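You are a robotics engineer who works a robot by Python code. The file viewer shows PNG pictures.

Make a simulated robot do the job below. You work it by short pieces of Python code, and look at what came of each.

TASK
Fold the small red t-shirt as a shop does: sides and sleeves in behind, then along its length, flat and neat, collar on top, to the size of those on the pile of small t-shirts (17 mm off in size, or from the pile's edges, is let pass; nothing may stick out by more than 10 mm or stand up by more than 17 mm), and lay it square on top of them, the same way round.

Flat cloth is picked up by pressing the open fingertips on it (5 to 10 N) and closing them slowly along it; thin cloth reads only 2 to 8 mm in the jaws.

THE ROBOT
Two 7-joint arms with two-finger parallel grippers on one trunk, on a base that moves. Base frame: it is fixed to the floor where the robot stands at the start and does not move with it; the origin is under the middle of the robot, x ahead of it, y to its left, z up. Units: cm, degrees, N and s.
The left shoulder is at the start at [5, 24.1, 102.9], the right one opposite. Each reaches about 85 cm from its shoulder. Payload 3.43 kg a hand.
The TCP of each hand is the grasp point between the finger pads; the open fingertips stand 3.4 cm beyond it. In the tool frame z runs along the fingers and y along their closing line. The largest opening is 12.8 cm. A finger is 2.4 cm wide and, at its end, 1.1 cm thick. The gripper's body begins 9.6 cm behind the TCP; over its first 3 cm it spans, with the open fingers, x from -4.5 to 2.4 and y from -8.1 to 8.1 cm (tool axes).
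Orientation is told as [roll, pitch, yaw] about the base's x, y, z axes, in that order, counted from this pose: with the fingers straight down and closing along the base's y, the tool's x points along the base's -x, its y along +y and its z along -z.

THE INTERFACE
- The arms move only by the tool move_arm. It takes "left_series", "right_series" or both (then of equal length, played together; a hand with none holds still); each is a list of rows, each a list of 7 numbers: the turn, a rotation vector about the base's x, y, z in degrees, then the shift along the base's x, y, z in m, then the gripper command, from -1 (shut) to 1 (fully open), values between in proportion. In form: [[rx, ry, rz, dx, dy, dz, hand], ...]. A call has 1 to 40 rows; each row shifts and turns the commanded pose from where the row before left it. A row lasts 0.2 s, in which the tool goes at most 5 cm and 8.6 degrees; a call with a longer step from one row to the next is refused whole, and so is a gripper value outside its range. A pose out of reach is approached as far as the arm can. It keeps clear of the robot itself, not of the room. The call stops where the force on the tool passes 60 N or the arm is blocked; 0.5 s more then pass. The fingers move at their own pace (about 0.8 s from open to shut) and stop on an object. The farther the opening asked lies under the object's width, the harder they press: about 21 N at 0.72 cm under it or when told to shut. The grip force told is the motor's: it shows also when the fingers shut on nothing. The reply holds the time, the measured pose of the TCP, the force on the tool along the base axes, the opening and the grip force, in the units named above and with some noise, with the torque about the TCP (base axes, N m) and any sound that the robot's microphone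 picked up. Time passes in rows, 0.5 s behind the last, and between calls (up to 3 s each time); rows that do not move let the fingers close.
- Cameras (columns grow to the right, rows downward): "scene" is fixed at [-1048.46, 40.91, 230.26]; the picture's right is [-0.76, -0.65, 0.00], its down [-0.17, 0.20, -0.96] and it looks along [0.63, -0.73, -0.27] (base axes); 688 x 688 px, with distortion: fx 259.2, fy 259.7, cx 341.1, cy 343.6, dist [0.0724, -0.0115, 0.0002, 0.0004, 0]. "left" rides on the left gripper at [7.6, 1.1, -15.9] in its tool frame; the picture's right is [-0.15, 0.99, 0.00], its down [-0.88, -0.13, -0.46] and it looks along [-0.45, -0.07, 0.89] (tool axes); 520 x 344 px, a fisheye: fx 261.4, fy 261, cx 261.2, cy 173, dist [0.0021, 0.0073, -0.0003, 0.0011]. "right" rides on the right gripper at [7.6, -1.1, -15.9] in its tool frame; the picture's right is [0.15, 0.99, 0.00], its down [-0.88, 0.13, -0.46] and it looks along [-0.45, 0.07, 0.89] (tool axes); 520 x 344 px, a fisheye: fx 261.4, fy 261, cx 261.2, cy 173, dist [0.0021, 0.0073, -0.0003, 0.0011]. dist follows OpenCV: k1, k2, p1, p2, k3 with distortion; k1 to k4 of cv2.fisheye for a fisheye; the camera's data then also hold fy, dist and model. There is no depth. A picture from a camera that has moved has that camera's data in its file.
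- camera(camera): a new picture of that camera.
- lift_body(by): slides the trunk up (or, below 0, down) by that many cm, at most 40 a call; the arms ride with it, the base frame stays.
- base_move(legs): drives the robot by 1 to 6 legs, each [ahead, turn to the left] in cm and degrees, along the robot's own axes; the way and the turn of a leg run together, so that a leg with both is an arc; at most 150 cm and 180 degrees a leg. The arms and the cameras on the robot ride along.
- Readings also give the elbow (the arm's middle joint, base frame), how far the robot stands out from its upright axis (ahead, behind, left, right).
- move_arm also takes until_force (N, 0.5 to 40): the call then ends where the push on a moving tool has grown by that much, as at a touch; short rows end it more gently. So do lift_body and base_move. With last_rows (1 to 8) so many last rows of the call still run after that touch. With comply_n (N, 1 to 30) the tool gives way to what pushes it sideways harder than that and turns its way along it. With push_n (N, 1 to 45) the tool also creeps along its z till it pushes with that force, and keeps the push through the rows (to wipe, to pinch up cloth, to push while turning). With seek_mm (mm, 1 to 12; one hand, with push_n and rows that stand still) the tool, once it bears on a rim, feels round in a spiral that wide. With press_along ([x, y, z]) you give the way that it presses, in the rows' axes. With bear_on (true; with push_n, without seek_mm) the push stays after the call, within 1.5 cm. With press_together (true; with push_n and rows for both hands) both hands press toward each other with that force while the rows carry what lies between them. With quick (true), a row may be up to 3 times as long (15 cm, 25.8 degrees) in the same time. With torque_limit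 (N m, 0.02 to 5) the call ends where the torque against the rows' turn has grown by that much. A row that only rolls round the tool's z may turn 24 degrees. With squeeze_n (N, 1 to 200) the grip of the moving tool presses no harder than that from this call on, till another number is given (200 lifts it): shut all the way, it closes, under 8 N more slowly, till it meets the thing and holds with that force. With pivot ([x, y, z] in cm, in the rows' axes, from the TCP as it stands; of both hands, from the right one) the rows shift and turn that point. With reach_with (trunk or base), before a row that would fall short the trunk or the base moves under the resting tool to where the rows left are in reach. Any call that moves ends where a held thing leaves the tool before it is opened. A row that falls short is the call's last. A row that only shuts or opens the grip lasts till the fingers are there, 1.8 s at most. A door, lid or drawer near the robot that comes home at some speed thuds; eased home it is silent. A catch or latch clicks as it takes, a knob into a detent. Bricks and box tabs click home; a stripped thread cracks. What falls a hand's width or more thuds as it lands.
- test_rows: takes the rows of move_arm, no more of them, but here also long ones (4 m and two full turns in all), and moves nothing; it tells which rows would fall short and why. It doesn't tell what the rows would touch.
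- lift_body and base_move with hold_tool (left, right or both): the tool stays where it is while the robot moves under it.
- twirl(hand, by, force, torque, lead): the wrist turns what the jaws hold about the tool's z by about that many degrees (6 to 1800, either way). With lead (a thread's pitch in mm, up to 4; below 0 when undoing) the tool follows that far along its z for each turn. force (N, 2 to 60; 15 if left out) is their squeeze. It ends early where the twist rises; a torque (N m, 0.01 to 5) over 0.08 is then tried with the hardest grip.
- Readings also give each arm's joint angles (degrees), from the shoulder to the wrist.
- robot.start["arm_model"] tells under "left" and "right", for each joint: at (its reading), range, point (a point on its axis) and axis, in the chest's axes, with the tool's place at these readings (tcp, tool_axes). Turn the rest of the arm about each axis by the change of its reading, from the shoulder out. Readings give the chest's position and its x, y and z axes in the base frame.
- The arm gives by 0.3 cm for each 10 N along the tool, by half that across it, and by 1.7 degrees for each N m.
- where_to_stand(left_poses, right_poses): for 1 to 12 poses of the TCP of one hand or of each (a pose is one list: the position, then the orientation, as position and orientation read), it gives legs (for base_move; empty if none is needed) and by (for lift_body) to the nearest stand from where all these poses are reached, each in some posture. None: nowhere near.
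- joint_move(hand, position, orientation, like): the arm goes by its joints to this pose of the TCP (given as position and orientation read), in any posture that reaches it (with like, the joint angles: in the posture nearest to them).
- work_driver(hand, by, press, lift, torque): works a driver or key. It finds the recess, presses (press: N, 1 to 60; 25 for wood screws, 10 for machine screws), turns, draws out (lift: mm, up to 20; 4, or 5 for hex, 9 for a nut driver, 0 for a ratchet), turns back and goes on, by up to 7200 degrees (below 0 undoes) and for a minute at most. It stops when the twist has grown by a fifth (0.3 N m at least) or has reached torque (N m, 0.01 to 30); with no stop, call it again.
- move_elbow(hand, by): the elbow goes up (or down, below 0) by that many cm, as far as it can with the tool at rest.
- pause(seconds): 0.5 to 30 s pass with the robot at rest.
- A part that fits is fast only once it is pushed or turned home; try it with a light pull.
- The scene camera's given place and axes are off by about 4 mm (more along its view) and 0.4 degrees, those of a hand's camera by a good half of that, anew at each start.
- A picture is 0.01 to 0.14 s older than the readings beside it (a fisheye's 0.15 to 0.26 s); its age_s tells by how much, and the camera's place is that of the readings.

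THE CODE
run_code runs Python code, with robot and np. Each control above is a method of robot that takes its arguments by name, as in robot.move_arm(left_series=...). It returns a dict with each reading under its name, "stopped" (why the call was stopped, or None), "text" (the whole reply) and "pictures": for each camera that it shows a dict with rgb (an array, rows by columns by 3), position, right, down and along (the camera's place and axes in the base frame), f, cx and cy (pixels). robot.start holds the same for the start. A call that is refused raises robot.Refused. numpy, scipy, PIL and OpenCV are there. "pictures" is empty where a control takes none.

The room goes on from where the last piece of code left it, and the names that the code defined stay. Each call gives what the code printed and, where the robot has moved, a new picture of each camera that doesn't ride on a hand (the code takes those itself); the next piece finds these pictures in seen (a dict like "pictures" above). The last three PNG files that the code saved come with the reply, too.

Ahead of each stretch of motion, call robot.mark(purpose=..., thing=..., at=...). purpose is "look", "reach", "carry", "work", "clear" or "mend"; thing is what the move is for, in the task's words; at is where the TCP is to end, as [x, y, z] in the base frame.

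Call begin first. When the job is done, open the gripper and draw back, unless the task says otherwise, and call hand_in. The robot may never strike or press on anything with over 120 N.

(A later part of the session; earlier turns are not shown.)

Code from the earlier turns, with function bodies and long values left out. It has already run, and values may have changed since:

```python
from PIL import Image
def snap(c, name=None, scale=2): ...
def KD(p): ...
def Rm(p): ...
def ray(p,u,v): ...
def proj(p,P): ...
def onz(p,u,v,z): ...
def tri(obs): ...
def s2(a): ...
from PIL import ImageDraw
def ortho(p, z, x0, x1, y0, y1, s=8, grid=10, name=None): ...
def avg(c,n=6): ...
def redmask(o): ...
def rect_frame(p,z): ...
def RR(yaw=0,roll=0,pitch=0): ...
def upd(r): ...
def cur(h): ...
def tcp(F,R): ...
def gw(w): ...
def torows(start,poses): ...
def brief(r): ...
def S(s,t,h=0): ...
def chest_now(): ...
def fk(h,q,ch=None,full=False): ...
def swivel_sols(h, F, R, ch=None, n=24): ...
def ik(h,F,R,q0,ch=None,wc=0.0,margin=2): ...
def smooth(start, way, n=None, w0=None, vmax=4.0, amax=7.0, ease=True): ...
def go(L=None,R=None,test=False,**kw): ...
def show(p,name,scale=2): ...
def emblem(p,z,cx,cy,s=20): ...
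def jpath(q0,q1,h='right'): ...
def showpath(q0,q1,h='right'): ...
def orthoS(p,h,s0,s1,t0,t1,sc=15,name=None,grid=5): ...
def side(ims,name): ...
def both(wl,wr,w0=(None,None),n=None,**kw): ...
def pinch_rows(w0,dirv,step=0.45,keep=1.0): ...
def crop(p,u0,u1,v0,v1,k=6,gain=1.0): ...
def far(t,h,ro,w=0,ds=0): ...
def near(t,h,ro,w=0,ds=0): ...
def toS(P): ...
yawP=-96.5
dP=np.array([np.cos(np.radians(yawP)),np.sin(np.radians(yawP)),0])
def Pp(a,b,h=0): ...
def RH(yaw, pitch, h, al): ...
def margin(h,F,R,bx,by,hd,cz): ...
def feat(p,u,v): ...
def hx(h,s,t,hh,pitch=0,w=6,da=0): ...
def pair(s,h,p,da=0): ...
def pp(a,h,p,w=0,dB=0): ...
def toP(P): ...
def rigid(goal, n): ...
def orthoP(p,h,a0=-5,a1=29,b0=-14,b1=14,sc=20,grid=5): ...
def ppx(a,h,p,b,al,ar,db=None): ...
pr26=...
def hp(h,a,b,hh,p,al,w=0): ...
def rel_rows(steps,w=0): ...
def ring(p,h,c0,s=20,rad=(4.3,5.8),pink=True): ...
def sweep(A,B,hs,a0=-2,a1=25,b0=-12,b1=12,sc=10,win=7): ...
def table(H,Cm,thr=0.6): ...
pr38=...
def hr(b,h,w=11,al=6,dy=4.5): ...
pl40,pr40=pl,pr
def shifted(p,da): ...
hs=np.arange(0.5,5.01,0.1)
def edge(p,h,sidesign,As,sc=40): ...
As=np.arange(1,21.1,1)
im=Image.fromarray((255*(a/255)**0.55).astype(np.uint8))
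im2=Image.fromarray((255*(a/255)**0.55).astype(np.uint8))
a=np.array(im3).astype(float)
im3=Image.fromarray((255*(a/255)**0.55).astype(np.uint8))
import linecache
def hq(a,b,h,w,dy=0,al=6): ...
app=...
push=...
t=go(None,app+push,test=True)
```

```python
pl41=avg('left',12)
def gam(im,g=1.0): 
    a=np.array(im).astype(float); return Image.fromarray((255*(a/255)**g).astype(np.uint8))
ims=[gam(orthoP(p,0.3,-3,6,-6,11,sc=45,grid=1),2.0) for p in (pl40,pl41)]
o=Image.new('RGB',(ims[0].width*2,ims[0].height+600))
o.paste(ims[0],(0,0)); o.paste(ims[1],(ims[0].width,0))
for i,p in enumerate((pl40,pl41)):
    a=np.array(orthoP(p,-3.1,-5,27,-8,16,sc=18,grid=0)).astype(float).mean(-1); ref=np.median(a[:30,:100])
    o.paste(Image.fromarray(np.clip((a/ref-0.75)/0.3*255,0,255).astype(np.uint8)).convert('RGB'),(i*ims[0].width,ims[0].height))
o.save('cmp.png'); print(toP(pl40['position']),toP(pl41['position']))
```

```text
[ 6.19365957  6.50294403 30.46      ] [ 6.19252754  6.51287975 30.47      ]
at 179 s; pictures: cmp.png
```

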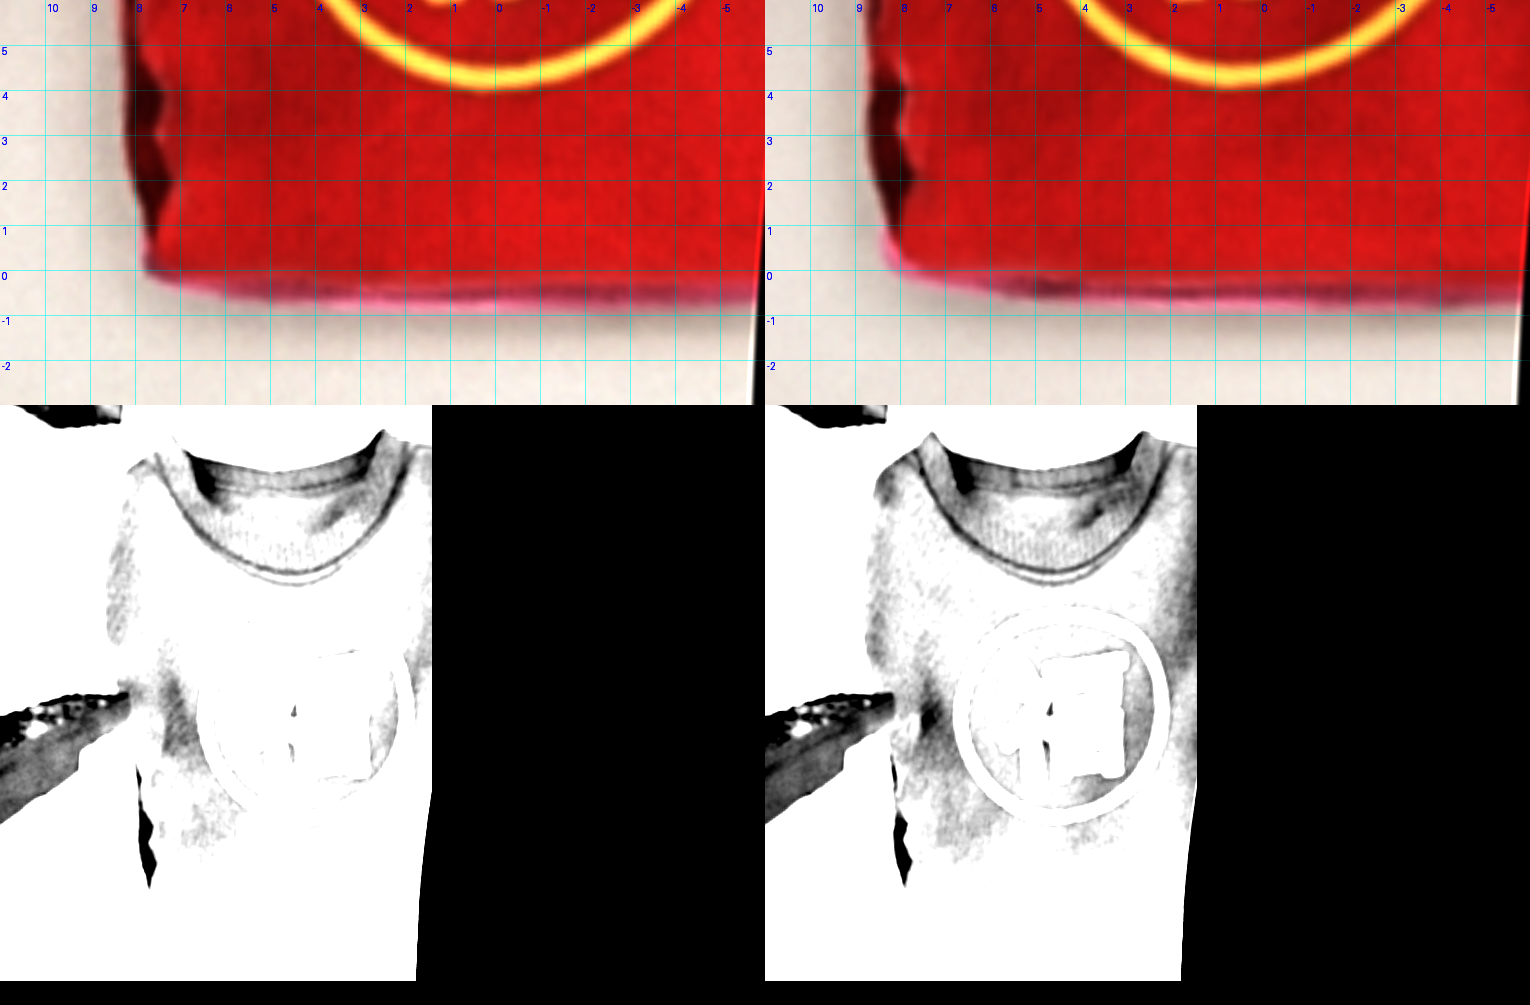

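```python
allp={k:v for k,v in globals().items() if isinstance(v,dict) and 'rgb' in v and 'position' in v}
for k,v in allp.items():
    P=toP(np.array(v['position']))
    if abs(P[0]-10)<45 and abs(P[1])<45: print(k,P.round(1),end=' | ')
```

```text
pl [ 6.2  6.5 30.5] | pr [ 9.6 -8.1 31.6] | p [ 6.2  6.5 30.5] | pl1 [-25.4   3.9  51.5] | pr1 [13.5 -8.9 55.4] | pl2 [-34.7  13.7  18. ] | pr2 [-7.  -8.2 32.1] | pl3 [-34.4  14.4  12.3] | pr3 [-30.8 -16.9  16.3] | pl4 [-32.2  14.5  12.3] | pr4 [-28.7 -16.8  16.3] | pl5 [-21.7  15.3  28.1] | pr5 [-18.7 -16.3  32.4] | pr6 [-32.7 -17.1  17.5] | pr7 [-9.8 -6.5 34.4] | pl8 [-16.7 -15.2  17.2] | pr8 [-16.1  13.2  11.4] | pl9 [-18.8 -15.5  16.2] | pr9 [-18.4  13.   10.4] | pl10 [-30.4 -16.1  30.5] | pr10 [-30.3  13.   24. ] | pl11 [-11.3 -15.3  16.8] | pr11 [-11.3  13.8   9.2] | pr12 [-12.8   5.6  32.7] | pr13 [-25.3  12.7  14.2] | pr14 [-25.7  12.6  12.9] | pr15 [-25.1  10.2  12. ] | pr16 [-25.6  10.2  12. ] | pl17 [-28.8   9.4  26.5] | pr17 [-18.5   9.9  26.4] | pl18 [-28.5   9.8  18. ] | pr18 [-19.1   9.8  18.4] | pl19 [-28.7  12.   18. ] | pr19 [-19.3  12.1  18.4] | pl20 [-28.8  16.3  38.4] | pr20 [-19.5  16.4  38.9] | pl21 [ 8.8  1.6 44.4] | pr21 [15.5 -4.9 44.9] | pl22 [12.1  1.9 38.7] | pr22 [11.8 -4.9 39.2] | pl23 [-10.7   1.5  17.8] | pr23 [-10.9  -5.4  18.3] | pl24 [ 9.3  4.9 36.5] | pr24 [ 9.2 -7.1 36.7] | pl25 [-11.    3.2  17.7] | pr25 [-11.2  -6.5  17.9] | pl26 [ 5.1  6.6 30.7] | pr26 [ 4.9 -8.4 31.1] | pl27 [ 7.3  4.  20.4] | pr27 [ 8.8 -3.4 21.5] | pl28 [ 7.8  2.8 20.5] | pr28 [ 8.6 -4.4 21.5] | pl29 [ 8.4  8.2 18.3] | pr29 [12.  -8.2 19.7] | pl30 [ 8.4  5.6 18.3] | pr30 [12.1 -6.1 19.7] | pl31 [ 8.4  4.7 20.1] | pr31 [12.  -5.8 20.9] | pl32 [ 5.5  7.4 28.8] | pr32 [ 9.6 -8.7 30.1] | A [ 6.2  6.5 30.5] | B [ 9.6 -8.1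 31.6] | pl33 [ 6.7 -1.8 22.4] | pr33 [ 13.8 -15.1  21. ] | pl34 [ 6.6 -1.8 22.4] | pr34 [ 13.9 -13.1  21.1] | pl35 [10.1 -4.1 22.3] | pr35 [ 13.9 -13.1  21.1] | pl36 [10.  -5.5 22.1] | pr36 [ 13.8 -13.1  21.1] | pl37 [ 6.2  6.5 30.4] | pr37 [ 9.5 -8.2 31.5] | pl38 [ 8.1  4.3 20.4] | pr38 [13.3 -5.9 21.4] | pl39 [ 6.2  6.6 30.5] | pr39 [ 9.6 -8.2 31.5] | pl40 [ 6.2  6.5 30.5] | pr40 [ 9.6 -8.1 31.6] | pl41 [ 6.2  6.5 30.5] | pr41 [ 6.2 -3.8 21. ] |
at 179 s; pictures: none, as the robot has not moved
```

```python
def sheet(names,h,box,sc,name,cols,g=0.8,grid=1):
    ims=[]
    for k in names:
        im=gam(orthoP(globals()[k],h,*box,sc=sc,grid=grid),g); ImageDraw.Draw(im).text((im.width//2,15),k,fill=(0,120,0)); ims.append(im)
    rows=(len(ims)+cols-1)//cols; o=Image.new('RGB',(cols*ims[0].width,rows*ims[0].height))
    for i,im in enumerate(ims): o.paste(im,((i%cols)*im.width,(i//cols)*im.height))
    o.save(name+'.png')
sheet(['pr1','pr7','pr12','pl21','pr21','pr2'],-0.5,(-4,26,-13,13),20,'bare',3,g=1.0,grid=5)
sheet(['pr26','pr32','pr33','pr34','pr36','pr37','pr39','pr40'],-1.5,(-3,25,-13,-6),28,'rside',8,g=0.6)
```

```text
at 179 s; pictures: bare.png, rside.png
```

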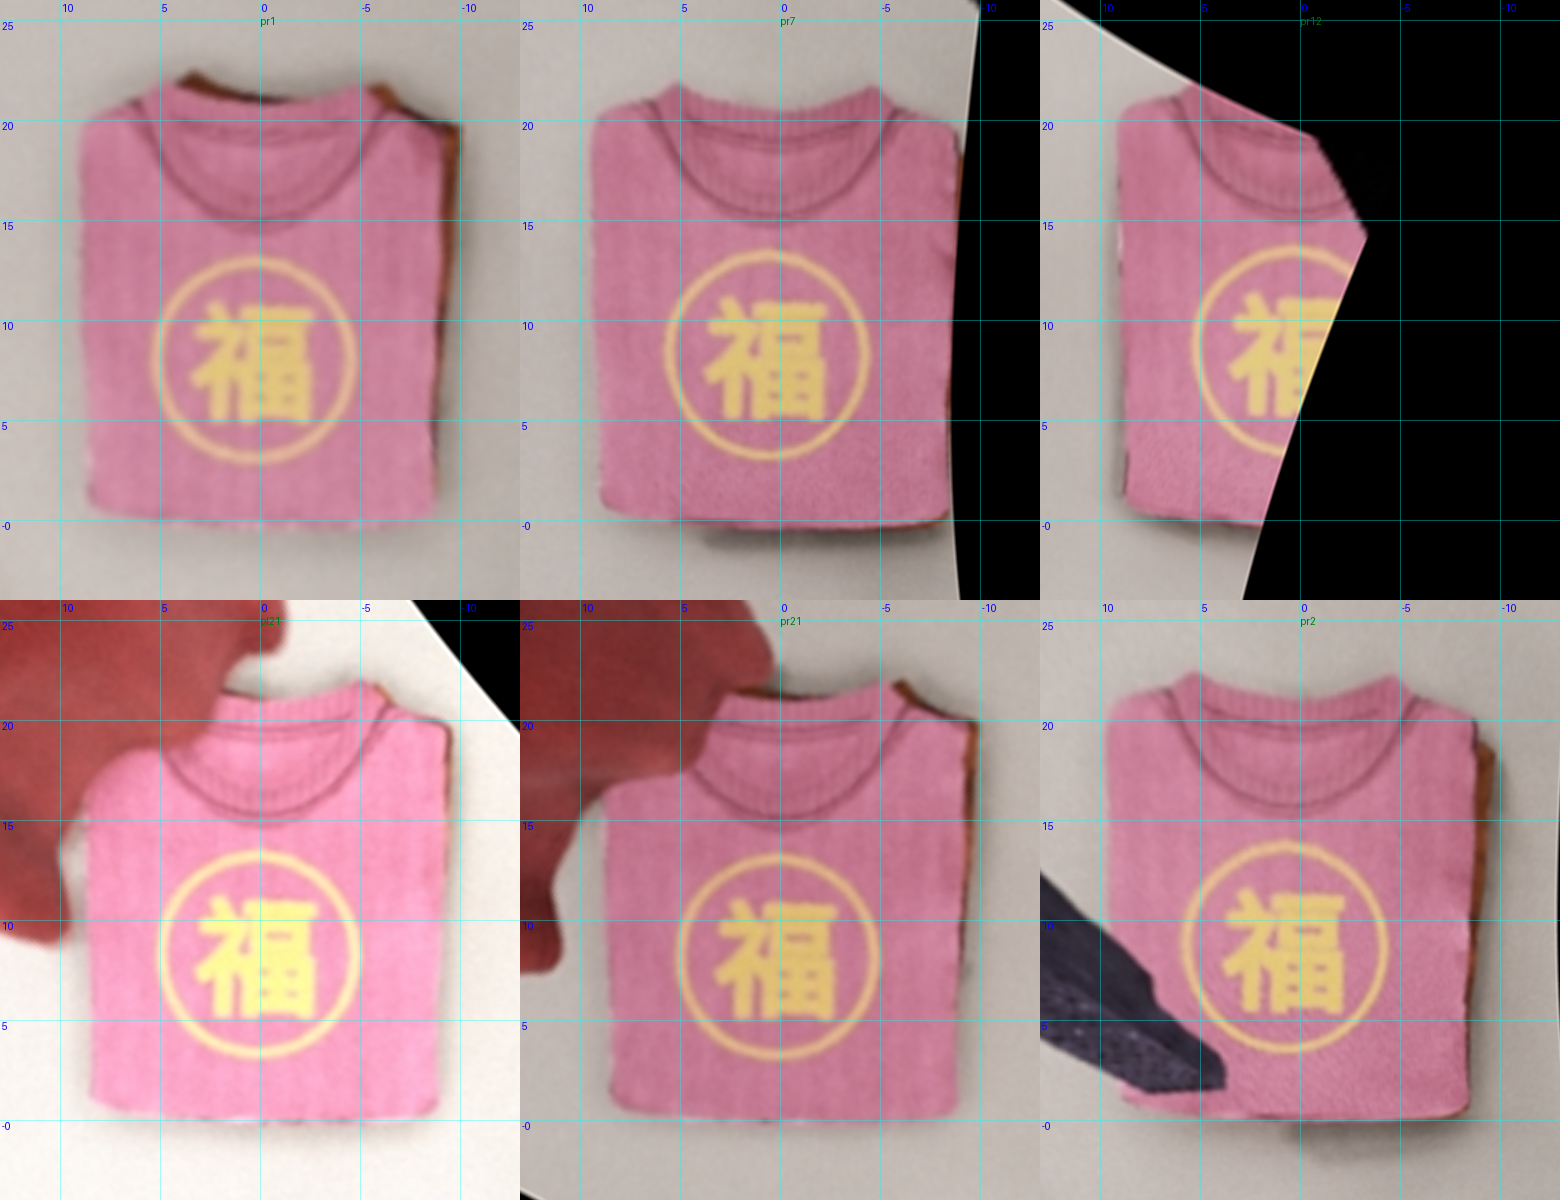

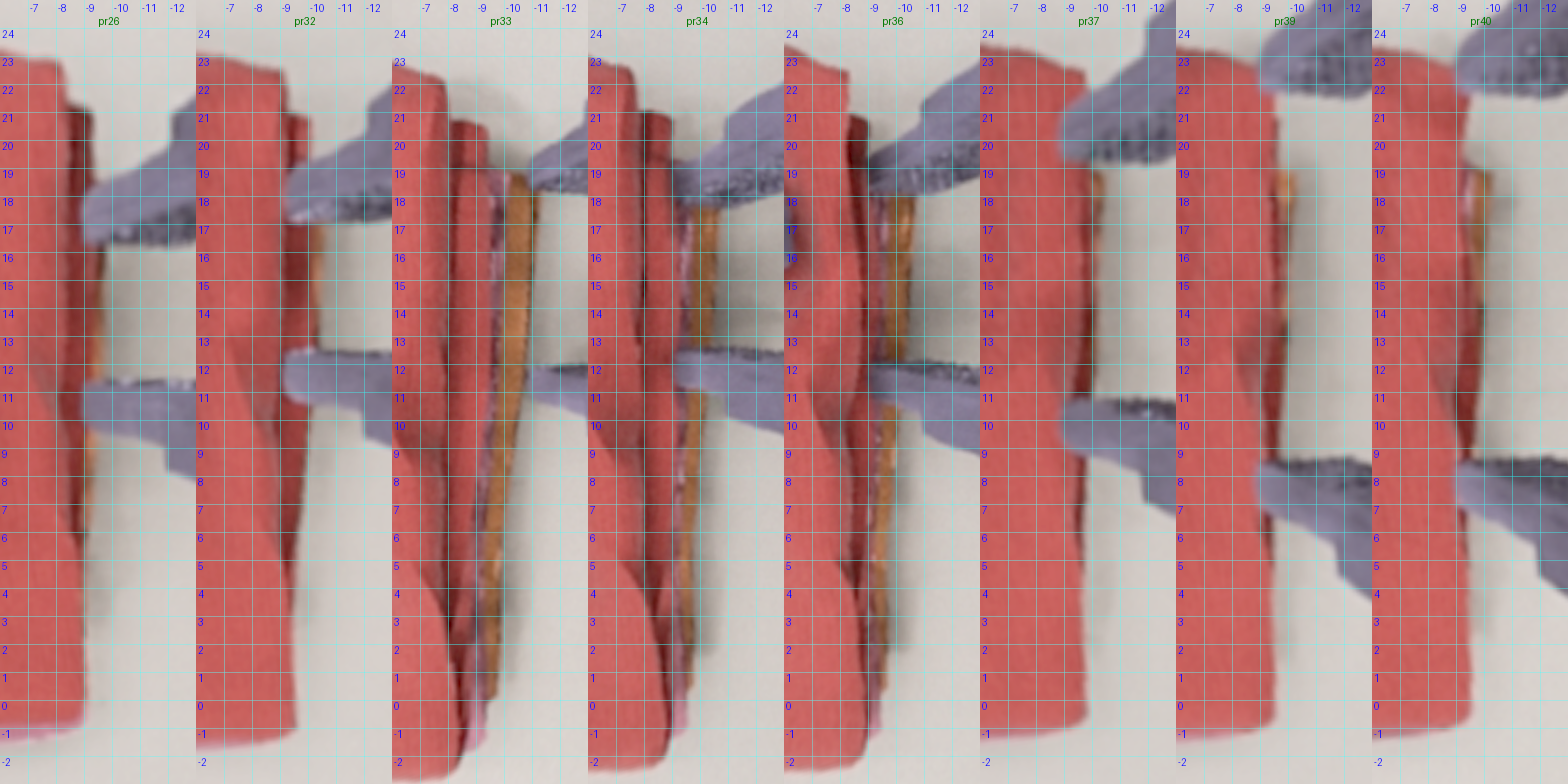

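```python
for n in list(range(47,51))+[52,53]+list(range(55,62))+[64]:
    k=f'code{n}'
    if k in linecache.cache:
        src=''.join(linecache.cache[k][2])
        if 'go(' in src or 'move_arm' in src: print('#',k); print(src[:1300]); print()
sheet(['pl26','pl27','pl28','pl29','pl30','pl31','pl32','pl38'],2,(-2,25,-3,14),22,'lhist',4,g=1.0,grid=5)
```

```text
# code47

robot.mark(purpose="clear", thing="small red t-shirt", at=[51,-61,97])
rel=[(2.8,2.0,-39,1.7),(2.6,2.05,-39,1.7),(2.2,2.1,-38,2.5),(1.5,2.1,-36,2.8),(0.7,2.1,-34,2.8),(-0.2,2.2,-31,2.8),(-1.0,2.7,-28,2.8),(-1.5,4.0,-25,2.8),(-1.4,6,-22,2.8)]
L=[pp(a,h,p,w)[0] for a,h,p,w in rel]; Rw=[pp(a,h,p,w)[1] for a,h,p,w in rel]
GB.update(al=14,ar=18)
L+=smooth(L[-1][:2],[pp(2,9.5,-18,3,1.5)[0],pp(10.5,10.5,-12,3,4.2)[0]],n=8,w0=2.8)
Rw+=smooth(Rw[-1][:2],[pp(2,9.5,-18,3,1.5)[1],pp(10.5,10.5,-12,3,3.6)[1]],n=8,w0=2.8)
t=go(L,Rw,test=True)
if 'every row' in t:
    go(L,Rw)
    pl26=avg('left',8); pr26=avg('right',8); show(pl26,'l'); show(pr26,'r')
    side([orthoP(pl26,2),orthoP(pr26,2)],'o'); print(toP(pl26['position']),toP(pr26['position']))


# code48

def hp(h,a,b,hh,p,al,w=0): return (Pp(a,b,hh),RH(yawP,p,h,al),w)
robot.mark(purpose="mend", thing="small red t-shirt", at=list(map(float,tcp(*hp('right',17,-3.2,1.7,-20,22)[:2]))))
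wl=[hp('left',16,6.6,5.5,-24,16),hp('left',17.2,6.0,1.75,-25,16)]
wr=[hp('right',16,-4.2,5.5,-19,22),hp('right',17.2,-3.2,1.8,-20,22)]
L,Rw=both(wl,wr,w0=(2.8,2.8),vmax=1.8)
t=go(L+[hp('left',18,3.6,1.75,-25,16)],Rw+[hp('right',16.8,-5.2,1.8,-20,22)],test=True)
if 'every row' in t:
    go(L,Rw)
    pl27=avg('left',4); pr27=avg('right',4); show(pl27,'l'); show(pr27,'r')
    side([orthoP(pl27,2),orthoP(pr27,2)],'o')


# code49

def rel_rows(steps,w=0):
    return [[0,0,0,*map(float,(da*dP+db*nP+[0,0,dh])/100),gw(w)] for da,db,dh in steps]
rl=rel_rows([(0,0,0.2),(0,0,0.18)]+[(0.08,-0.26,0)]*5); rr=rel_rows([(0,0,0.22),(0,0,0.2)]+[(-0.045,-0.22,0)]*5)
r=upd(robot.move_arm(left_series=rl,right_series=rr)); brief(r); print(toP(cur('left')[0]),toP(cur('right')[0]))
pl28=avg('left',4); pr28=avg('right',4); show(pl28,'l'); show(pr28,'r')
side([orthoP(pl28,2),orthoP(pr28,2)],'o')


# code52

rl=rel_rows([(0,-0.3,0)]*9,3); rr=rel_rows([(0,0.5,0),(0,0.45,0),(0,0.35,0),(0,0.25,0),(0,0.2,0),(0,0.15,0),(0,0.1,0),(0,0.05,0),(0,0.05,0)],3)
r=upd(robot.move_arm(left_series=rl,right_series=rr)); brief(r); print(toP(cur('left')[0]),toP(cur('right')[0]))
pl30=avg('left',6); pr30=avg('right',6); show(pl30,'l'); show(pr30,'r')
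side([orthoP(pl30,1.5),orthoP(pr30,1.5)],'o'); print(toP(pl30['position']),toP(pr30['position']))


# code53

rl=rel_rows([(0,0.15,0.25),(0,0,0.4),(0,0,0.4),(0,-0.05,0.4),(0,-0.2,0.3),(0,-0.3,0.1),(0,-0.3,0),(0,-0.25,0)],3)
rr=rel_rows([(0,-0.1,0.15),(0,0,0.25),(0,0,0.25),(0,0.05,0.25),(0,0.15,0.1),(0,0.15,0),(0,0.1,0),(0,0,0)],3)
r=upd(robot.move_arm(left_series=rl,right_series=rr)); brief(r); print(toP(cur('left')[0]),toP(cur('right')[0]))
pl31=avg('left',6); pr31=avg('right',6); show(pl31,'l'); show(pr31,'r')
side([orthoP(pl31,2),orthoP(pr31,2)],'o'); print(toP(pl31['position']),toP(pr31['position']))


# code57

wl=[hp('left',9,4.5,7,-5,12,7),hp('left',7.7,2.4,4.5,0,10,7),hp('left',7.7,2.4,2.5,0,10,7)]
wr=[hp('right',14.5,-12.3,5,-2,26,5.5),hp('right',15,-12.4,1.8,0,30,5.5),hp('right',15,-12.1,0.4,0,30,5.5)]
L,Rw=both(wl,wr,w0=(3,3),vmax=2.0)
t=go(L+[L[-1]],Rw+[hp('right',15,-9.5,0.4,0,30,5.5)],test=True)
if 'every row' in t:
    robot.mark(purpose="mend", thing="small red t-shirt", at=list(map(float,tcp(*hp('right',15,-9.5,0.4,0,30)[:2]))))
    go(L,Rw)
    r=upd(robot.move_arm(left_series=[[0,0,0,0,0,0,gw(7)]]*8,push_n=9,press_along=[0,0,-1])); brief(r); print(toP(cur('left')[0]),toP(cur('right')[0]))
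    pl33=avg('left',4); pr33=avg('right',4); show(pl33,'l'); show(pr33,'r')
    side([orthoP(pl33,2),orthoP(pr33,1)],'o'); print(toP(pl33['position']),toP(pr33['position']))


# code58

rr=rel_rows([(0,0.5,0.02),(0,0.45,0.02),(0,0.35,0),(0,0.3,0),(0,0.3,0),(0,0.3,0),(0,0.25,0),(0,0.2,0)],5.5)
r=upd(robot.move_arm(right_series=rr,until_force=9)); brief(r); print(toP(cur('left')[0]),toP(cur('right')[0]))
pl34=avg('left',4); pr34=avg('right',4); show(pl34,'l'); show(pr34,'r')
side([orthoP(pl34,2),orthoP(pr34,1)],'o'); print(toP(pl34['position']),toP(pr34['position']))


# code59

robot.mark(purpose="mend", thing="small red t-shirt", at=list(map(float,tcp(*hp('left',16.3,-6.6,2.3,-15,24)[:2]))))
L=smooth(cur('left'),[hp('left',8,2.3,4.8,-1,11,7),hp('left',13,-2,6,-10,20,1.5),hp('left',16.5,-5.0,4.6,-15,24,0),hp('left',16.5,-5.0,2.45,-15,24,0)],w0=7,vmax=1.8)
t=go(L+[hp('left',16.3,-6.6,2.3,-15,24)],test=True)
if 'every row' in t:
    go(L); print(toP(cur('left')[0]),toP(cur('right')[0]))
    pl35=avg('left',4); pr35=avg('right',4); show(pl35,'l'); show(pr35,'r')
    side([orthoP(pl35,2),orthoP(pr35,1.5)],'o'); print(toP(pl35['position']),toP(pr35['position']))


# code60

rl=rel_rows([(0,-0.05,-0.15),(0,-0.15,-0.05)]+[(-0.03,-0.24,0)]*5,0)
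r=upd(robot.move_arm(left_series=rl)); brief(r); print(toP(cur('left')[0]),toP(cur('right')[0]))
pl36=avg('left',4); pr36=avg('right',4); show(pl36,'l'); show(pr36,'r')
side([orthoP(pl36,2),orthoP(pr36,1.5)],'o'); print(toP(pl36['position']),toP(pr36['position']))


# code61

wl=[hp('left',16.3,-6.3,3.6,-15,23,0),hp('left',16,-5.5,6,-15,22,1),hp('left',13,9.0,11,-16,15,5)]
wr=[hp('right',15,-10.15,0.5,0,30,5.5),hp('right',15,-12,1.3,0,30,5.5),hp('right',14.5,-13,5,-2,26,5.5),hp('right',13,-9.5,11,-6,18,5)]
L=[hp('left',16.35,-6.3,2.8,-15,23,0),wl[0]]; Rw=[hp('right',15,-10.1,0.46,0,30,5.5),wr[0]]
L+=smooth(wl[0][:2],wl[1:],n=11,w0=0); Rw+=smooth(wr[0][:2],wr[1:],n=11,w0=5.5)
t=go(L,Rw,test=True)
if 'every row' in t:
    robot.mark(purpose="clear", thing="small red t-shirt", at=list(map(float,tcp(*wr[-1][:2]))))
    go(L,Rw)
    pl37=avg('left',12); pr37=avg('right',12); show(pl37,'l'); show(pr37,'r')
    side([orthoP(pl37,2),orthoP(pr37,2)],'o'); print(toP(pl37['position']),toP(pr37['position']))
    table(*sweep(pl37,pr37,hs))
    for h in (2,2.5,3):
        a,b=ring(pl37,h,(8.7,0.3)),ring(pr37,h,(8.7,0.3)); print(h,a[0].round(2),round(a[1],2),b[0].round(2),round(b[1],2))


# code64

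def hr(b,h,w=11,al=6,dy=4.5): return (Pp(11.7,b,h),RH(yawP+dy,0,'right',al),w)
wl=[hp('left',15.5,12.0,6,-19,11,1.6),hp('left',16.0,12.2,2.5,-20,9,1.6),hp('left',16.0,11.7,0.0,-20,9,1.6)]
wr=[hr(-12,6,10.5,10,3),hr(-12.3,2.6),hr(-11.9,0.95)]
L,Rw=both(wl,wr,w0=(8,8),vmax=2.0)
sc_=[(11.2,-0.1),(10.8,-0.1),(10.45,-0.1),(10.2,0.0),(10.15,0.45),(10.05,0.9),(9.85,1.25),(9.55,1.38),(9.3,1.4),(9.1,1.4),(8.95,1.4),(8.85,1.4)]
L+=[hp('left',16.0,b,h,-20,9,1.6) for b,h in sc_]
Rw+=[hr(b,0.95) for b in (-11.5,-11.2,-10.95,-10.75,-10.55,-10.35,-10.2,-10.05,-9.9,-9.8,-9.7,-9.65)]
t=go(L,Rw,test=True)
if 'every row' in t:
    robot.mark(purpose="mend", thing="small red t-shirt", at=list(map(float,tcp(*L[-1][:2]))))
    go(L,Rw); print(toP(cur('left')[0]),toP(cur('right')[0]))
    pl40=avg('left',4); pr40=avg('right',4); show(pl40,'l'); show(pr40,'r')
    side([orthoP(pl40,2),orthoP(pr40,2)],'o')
at 179 s; pictures: lhist.png
```

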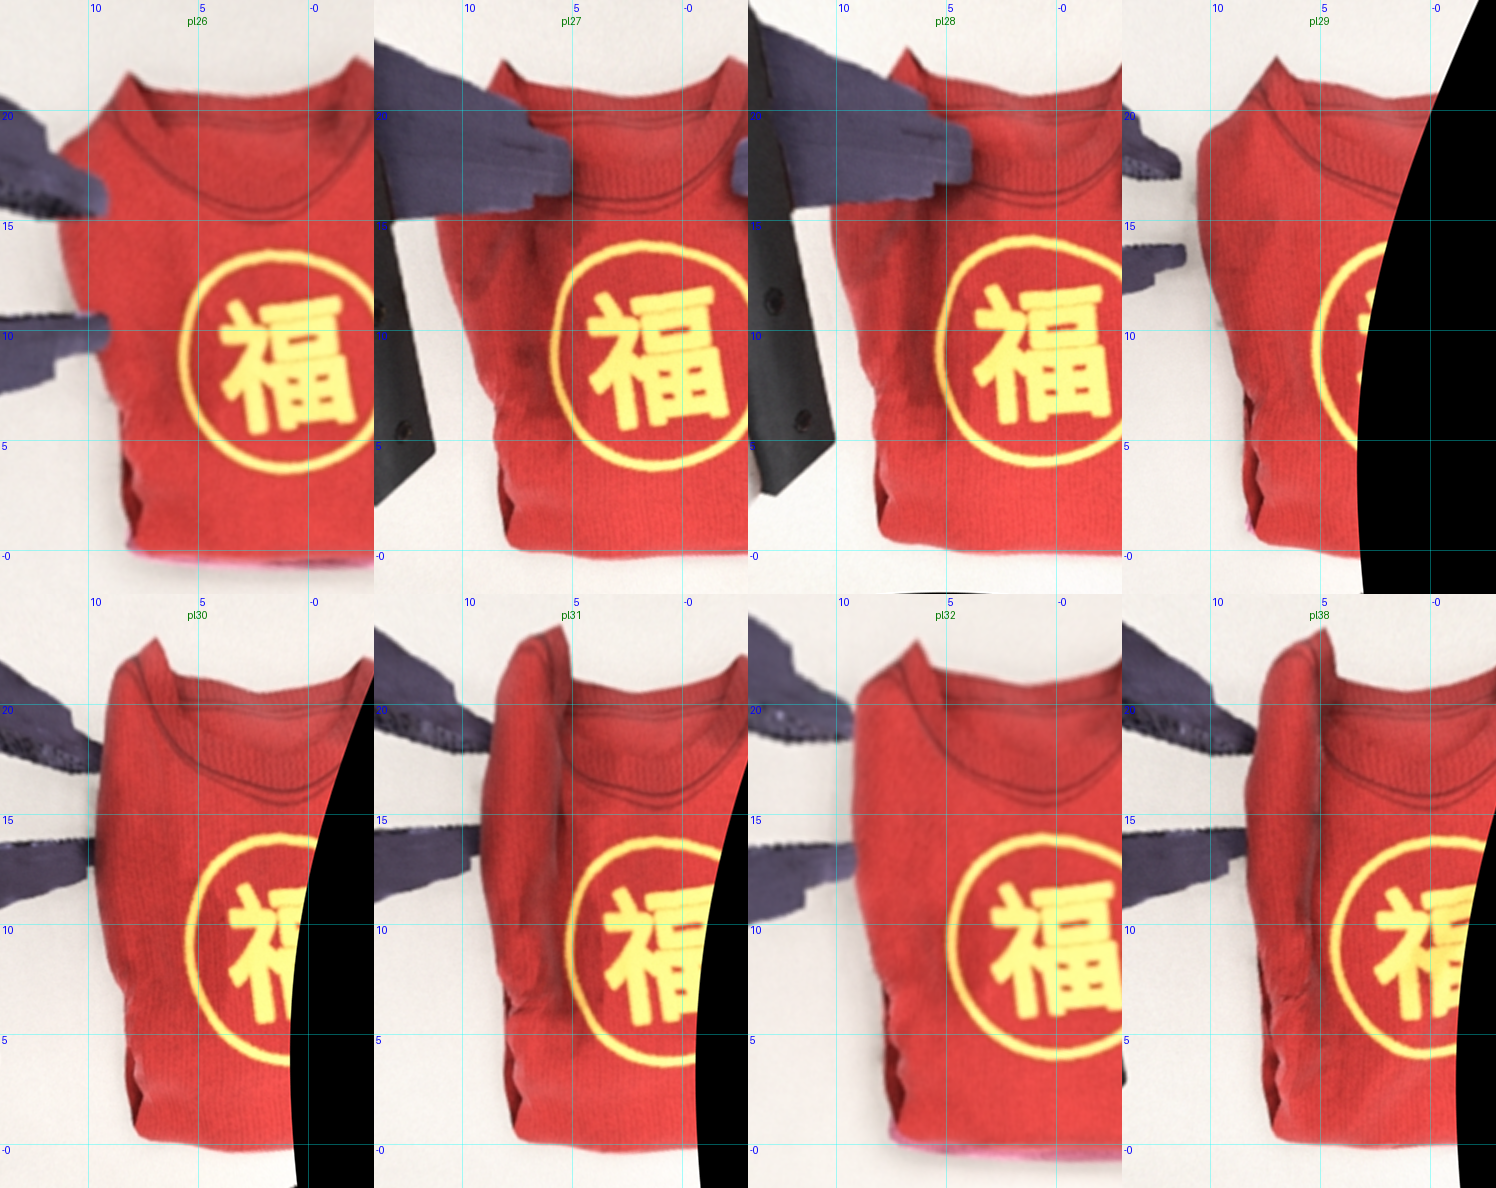

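```python
wl=[hp('left',14.8,7.0,6,-22,16,1.0),hp('left',15.5,6.2,3.6,-24,16,0),hp('left',15.5,6.2,2.1,-24,16,0)]
wr=[hq(7.5,-10.7,1.05,8.5,-1,7),hq(11.5,-11.5,1.3,8,0,9),hq(16.0,-11.0,1.15,7.6,1.5,10),hq(16.4,-10.2,1.1,7.6,1.5,10),hq(16.4,-9.5,1.1,7.6,1.5,10)]
L,Rw=both(wl,wr,w0=(8,8.5),vmax=1.3)
t=go(L+[hp('left',15.9,4.0,2.1,-24,16,0)],Rw+[Rw[-1]],test=True); print(len(L))
if 'every row' in t:
    robot.mark(purpose="mend", thing="small red t-shirt", at=list(map(float,tcp(*L[-1][:2]))))
    go(L,Rw); print(toP(cur('left')[0]),toP(cur('right')[0]))
    pl42=avg('left',5); pr42=avg('right',5)
    side([orthoP(pl42,2),orthoP(pr42,2)],'o')
    print('L',' '.join(f'{x:5.1f}' for x in edge(pl42,1.5,1,As)))
    print('R',' '.join(f'{x:5.1f}' for x in edge(pr42,1.5,-1,As)))
```

```text
every row is in reach
14
stopped None t 182.0
left tip [ 66.16 -69.55  85.59] ori [-24.8, 14.3, -13.3] F [0.0, -0.2, 2.7] w 0.0 grip 16.5 j [83.0, 22.3, -96.0, 58.9, -67.2, 61.8, -115.6] el [69.0, -31.0, 115.0]
right tip [ 50.43 -68.57  84.47] ori [0.0, 9.5, 175.3] F [-0.4, -0.4, -0.4] w 7.53 grip 0.1 j [78.0, 26.2, -88.7, 96.8, -105.9, 79.1, 30.3] el [18.1, -79.1, 112.9]
[15.5437896   6.25986234  2.28918777] [16.34437396 -9.4814375   1.16662895]
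L   8.3   8.5   8.6   8.6   8.6   8.7   8.7   9.1   9.4   9.7  10.0  10.3  10.4   9.1   5.3   5.2   5.3   7.2   7.8   9.6   8.7
R  -9.0  -9.0  -9.0  -9.1  -9.0  -8.9  -8.9  -9.1  -9.1  -9.1  -8.9  -9.1  -9.1  -9.1  -9.2  -9.2  -9.2  -9.2  -9.0  -9.0  -8.9
at 182 s; pictures: scene, o.png
```

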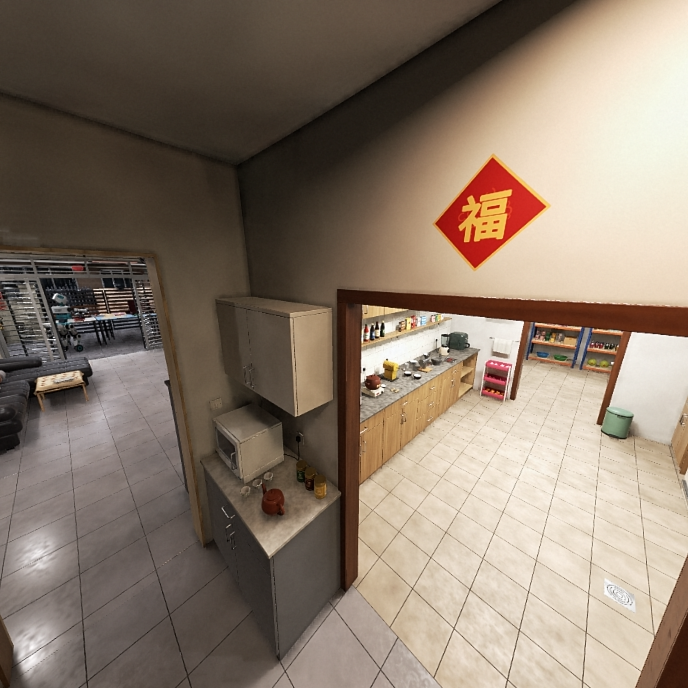

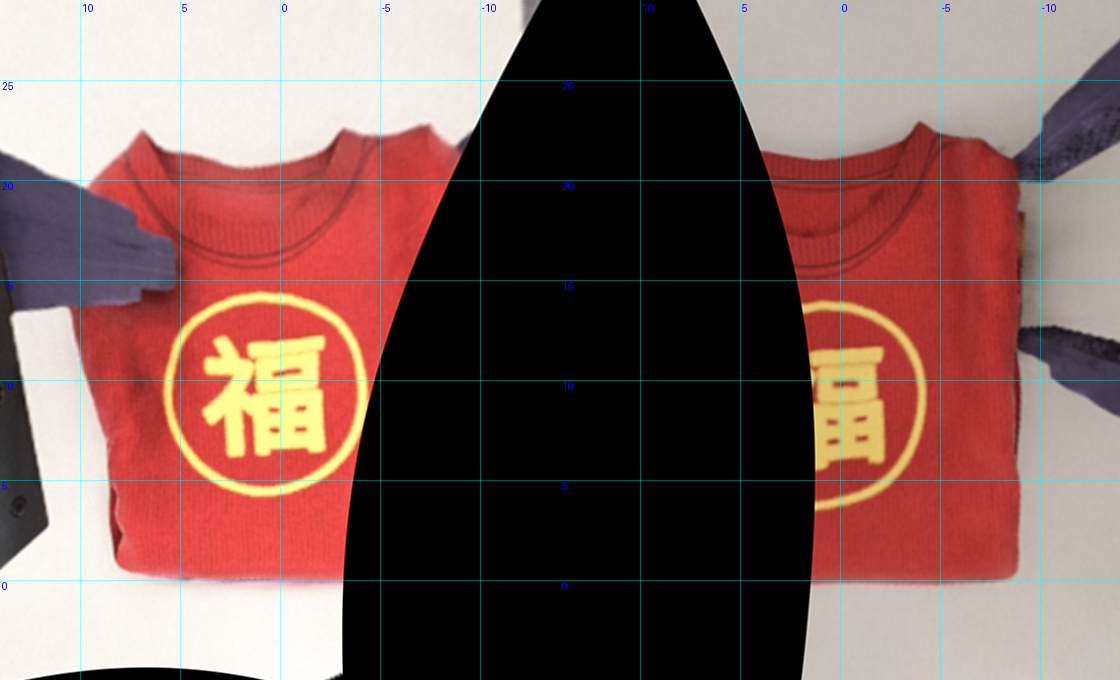

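```python
robot.mark(purpose="mend", thing="small red t-shirt", at=list(map(float,tcp(*hp('left',15.8,4.0,2.25,-24,16)[:2]))))
rl=rel_rows([(0.02,-0.15,-0.04)]+[(0.04,-0.3,0)]*6+[(0.02,-0.2,0)],0)
r=upd(robot.move_arm(left_series=rl)); brief(r); print(toP(cur('left')[0]),toP(cur('right')[0]))
pl43=avg('left',5); pr43=avg('right',5)
side([orthoP(pl43,2),orthoP(pr43,2)],'o')
print('L',' '.join(f'{x:5.1f}' for x in edge(pl43,1.5,1,As)))
print('R',' '.join(f'{x:5.1f}' for x in edge(pr43,1.5,-1,As)))
```

```text
stopped None t 184.0
left tip [ 64.21 -69.65  85.56] ori [-24.9, 14.1, -13.2] F [2.7, -1.8, 0.6] w 0.0 grip 16.5 j [83.4, 23.0, -96.9, 63.9, -68.9, 59.5, -111.1] el [69.2, -30.7, 115.2]
right tip [ 50.41 -68.59  84.45] ori [0.0, 9.5, 175.2] F [-0.4, -0.2, -0.4] w 7.53 grip 0.1 j [78.0, 26.3, -88.7, 96.9, -105.9, 79.1, 30.3] el [18.0, -79.1, 112.9]
[15.86334061  4.33531356  2.25896354] [16.36748841 -9.49901496  1.14662895]
L   8.2   8.4   8.5   8.4   8.3   8.3   8.3   8.4   8.4   8.4   8.6   8.9   9.2   9.1   5.0   3.3   3.3   4.8   5.5   7.5   7.8
R  -9.1  -9.2  -9.2  -9.3  -9.1  -9.1  -9.2  -9.3  -9.3  -9.2  -9.2  -9.5  -9.4  -9.5  -9.5  -9.6  -9.6  -9.7  -9.7  -9.1  -9.0
at 185 s; pictures: scene, o.png
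```

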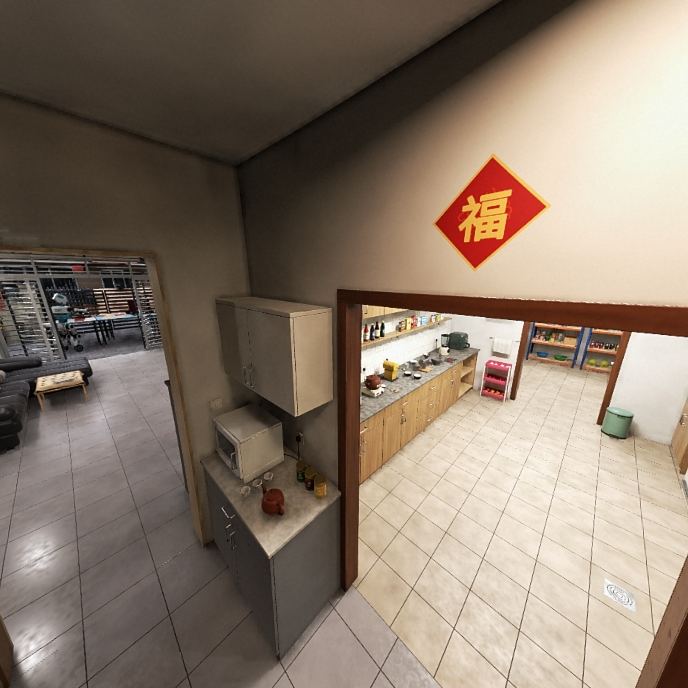

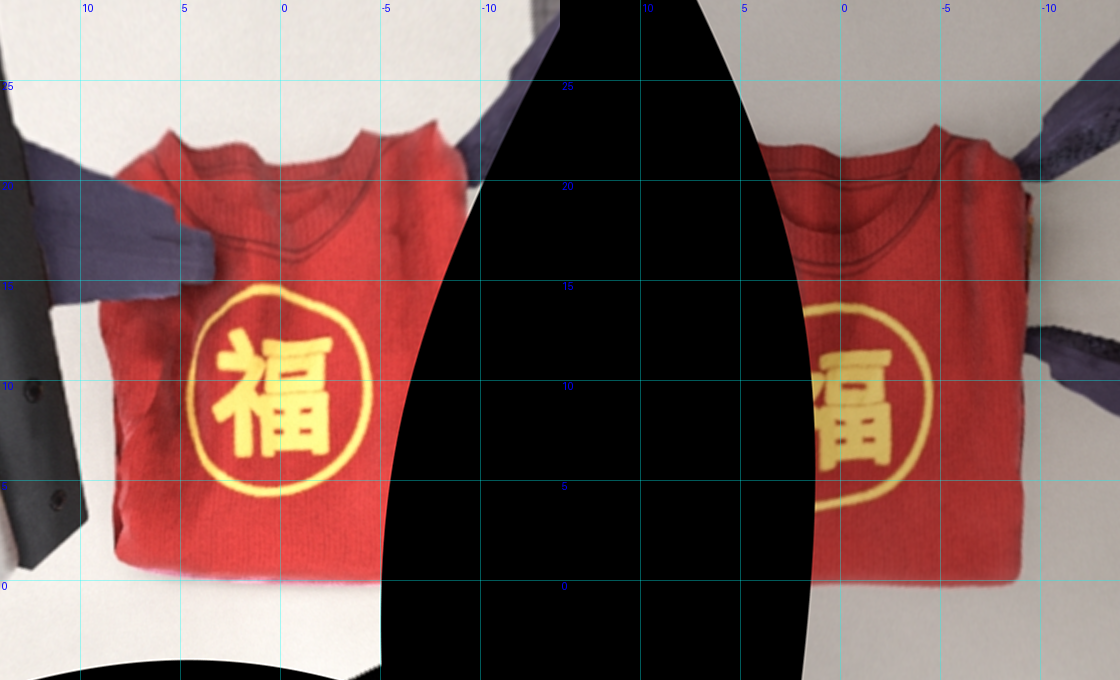

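```python
side([Image.fromarray(pl43['rgb']).resize((780,516),Image.LANCZOS),gam(Image.fromarray(pr43['rgb']).resize((780,516),Image.LANCZOS),0.7)],'raw43')
print(toP(pl43['position']),toP(pr43['position']))
table(*sweep(pl43,pr43,np.arange(0.5,6.01,0.1),win=6),thr=0.7)
```

```text
[ 6.40897495  2.15738454 20.69      ] [15.04426589 -5.19030478 21.53      ]
         9    8    7    6    5    4    3    2    1    0   -1   -2   -3   -4   -5   -6   -7   -8   -9  -10
  22     .    .    .    .    .    .    .  2.1    .  1.1  1.2  1.2  1.3    .    .    .    .    .    .    .
  20     .    .    .    .    .    .    .    .    .    .    .    .    .    .    .    .    .    .    .    .
  18     .    .    .    .    .    .    .    .    .    .    .    .    .    .    .    .    .    .    .    .
  16     .    .    .    .    .    .    .    .    .    .    .    .    .    .    .    .    .    .    .    .
  14     .    .    .    .    .    .    .    .    .    .  2.8  2.7  2.7  2.7    .    .    .    .    .    .
  12     .    .    .    .    .    .    .    .    .    .  3.0    .  2.6  2.4    .    .    .    .    .    .
  10     .    .    .    .    .    .    .    .    .    .    .    .  2.0  1.9    .    .    .    .    .    .
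   8     .    .    .    .    .    .    .    .    .    .    .    .  1.7  1.5    .    .    .    .    .    .
   6     .    .    .    .    .    .    .    .    .    .    .    .    .    .    .    .    .    .    .    .
   4     .    .    .    .    .    .    .    .    .    .  3.4  3.8    .    .    .    .    .    .    .    .
   2     .    .    .    .    .    .    .    .    .    .    .    .    .    .    .    .    .    .    .    .
   0     .    .    .    .    .    .    .    .    .    .  2.2  2.2    .    .    .    .    .    .    .    .
at 185 s; pictures: raw43.png
```

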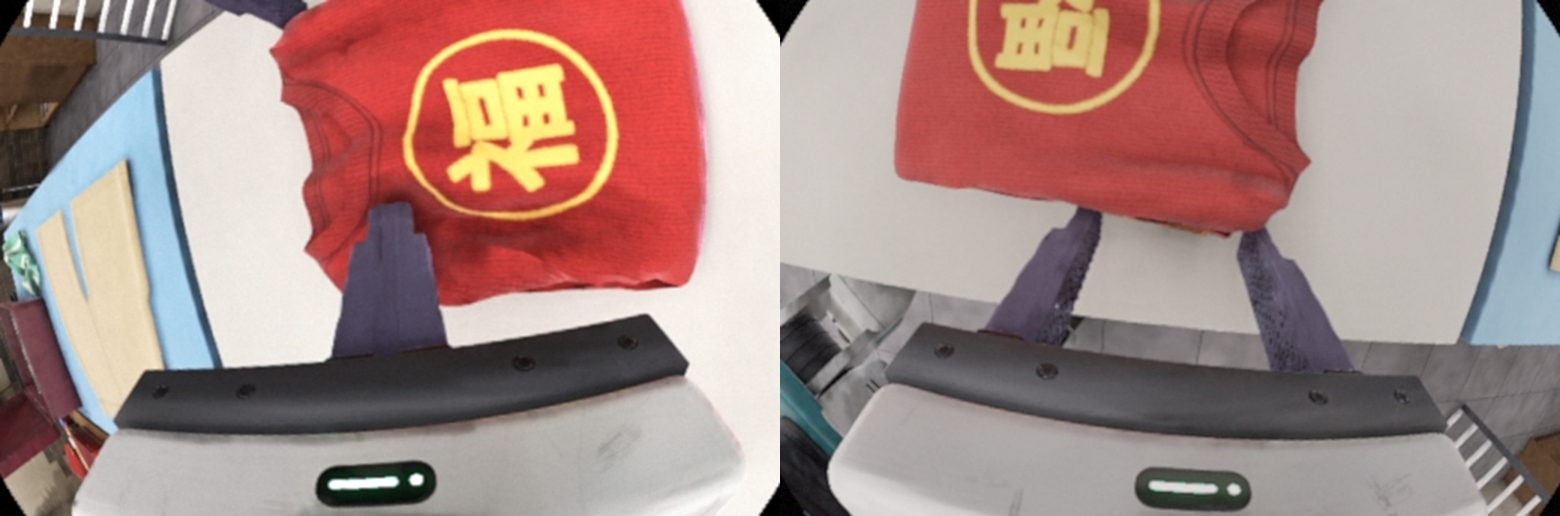

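```python
L=[hp('left',15.85,4.25,h,-24,16,0) for h in (2.45,2.75,3.2,3.9)]
Rw=[hq(16.4,-9.5,1.12,7.6,1.5,10)]*4
L2=[hp('left',15.5,5.2,6.5,-22,16,2),hp('left',13,9,11,-16,15,8)]
Rw+=[hq(16.4,b,h,7.6,1.5,10) for b,h in ((-9.7,1.1),(-10.1,1.0),(-10.7,0.9),(-11.6,1.1))]
Rw+=smooth(Rw[-1][:2],[hp('right',15,-13.2,4.5,-3,15,9),hp('right',12,-13,10,-5,26,11)],n=8,w0=7.6)
L+=smooth(L[-1][:2],L2,n=len(Rw)-len(L),w0=0)
t=go(L,Rw,test=True)
if 'every row' in t:
    robot.mark(purpose="clear", thing="small red t-shirt", at=list(map(float,tcp(*L[-1][:2]))))
    go(L,Rw)
    pl44=avg('left',8); pr44=avg('right',8)
    side([orthoP(pl44,2),orthoP(pr44,2)],'o'); print(toP(pl44['position']),toP(pr44['position']))
    print('L',' '.join(f'{x:5.1f}' for x in edge(pl44,1.5,1,As)))
    print('R',' '.join(f'{x:5.1f}' for x in edge(pr44,1.5,-1,As)))
```

```text
every row is in reach
stopped None t 188.4
left tip [ 68.95 -67.26  94.13] ori [-16.3, 15.0, -10.8] F [-0.2, -1.5, -2.7] w 8.02 grip 0.1 j [92.4, 20.1, -95.3, 52.2, -65.3, 78.8, -113.4] el [68.6, -32.2, 120.1]
right tip [ 47.38 -63.93  93.22] ori [5.2, 26.1, 175.5] F [-0.8, -0.8, -1.0] w 11.02 grip 0.1 j [82.2, 35.3, -85.7, 127.7, -118.8, 81.4, 53.0] el [13.6, -80.8, 115.6]
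[ 6.26408907  6.59148604 30.45      ] [  9.21348349 -14.70150747  30.54      ]
L   8.1   8.2   8.4   8.4   8.3   8.4   8.4   8.4   8.1   8.3   8.6   9.0   9.1   9.2   9.4   9.7   9.9  10.0   9.7   9.0   7.7
R  -9.5  -9.6  -9.6  -9.6  -9.6  -9.7  -9.9 -10.0 -10.2 -10.3 -10.5 -10.6 -10.7 -10.8 -10.9 -11.0 -11.1  -9.7  -9.5  -9.3  -8.9
at 188 s; pictures: scene, o.png
```

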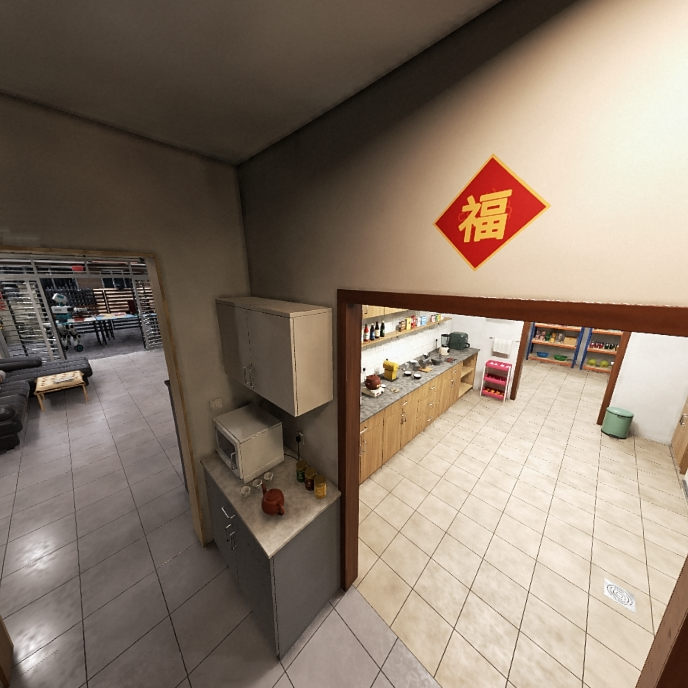

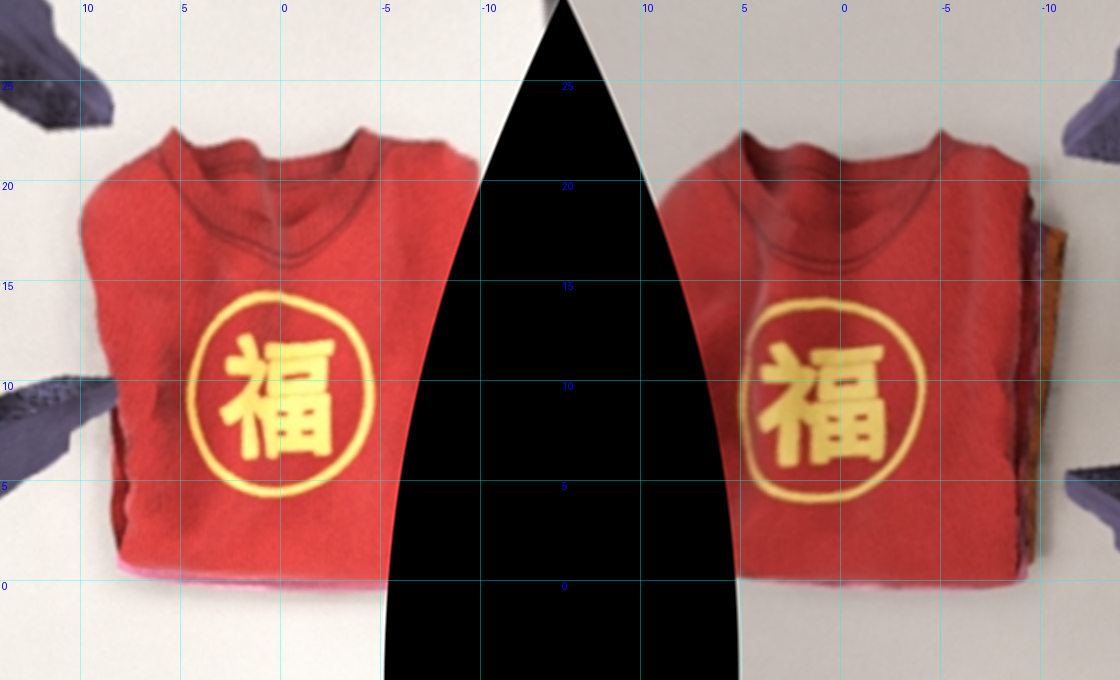

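```python
hs=np.arange(0.5,6.01,0.1)
best=None
for da in np.arange(-0.4,0.61,0.1):
    H,Cm=sweep(pl44,shifted(pr44,da),np.arange(1.5,4.51,0.1),a0=4,a1=14,b0=-4,b1=5); s=Cm[20:80,15:75].mean()
    if best is None or s>best[0]: best=(s,da)
print(best); table(*sweep(pl44,shifted(pr44,best[1]),hs,win=6),thr=0.65)
a=Image.fromarray(pl44['rgb']).crop((170,0,430,170)).resize((1040,680),Image.LANCZOS); b=gam(Image.fromarray(pr44['rgb']).crop((110,0,370,170)).resize((1040,680),Image.LANCZOS),0.7)
o=Image.new('RGB',(1040,1360)); o.paste(a,(0,0)); o.paste(b,(0,680)); o.save('z44.png')
```

```text
(np.float64(0.7877521774690548), np.float64(0.19999999999999984))
         9    8    7    6    5    4    3    2    1    0   -1   -2   -3   -4   -5   -6   -7   -8   -9  -10
  22   5.2  1.2  1.4  1.4  1.3  1.3  1.4  1.7  1.3  1.0  0.9  0.5  0.5  6.0    .  1.4  2.2  2.5    .    .
  20     .  1.0    .    .  2.4  2.4  2.4  2.1    .  1.7  1.7  1.8  1.8  2.0  2.1    .    .    .    .    .
  18     .    .    .    .  2.6  2.6    .    .    .  2.6  2.2  2.2  2.3  2.3    .    .    .    .    .    .
  16     .    .    .    .    .    .    .    .  3.4  3.0  2.4  2.3  2.4  2.5    .    .    .    .    .    .
  14     .    .    .    .    .    .  3.6  3.6  3.1  2.7  2.4  2.4  2.5  2.6    .    .    .  0.6  0.6    .
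  12     .    .    .    .    .    .  3.5  3.6  3.2  2.9  2.6  2.6  2.6  2.5  2.5    .    .    .    .    .
  10     .    .    .    .    .  2.6    .  3.3  2.7  2.6  2.7  2.7  2.5  2.5  2.4    .    .    .    .    .
   8     .    .    .  4.0  4.0    .    .  3.1  2.9  2.7  2.4  2.4  2.6  2.8    .  5.1    .    .    .    .
   6     .    .    .    .    .    .  3.3  3.4  3.1  2.8  2.5  2.7  2.8  2.8    .    .    .    .    .    .
   4     .    .    .    .    .    .    .  3.4  3.1  2.7  2.6  2.7  2.7    .    .    .    .    .    .    .
   2     .    .    .    .    .    .    .  2.8  2.7  2.6  2.7  2.8    .    .    .    .    .    .    .    .
   0     .    .    .    .    .    .    .    .    .    .    .    .  0.5    .    .    .    .    .    .    .
at 188 s; pictures: z44.png
```

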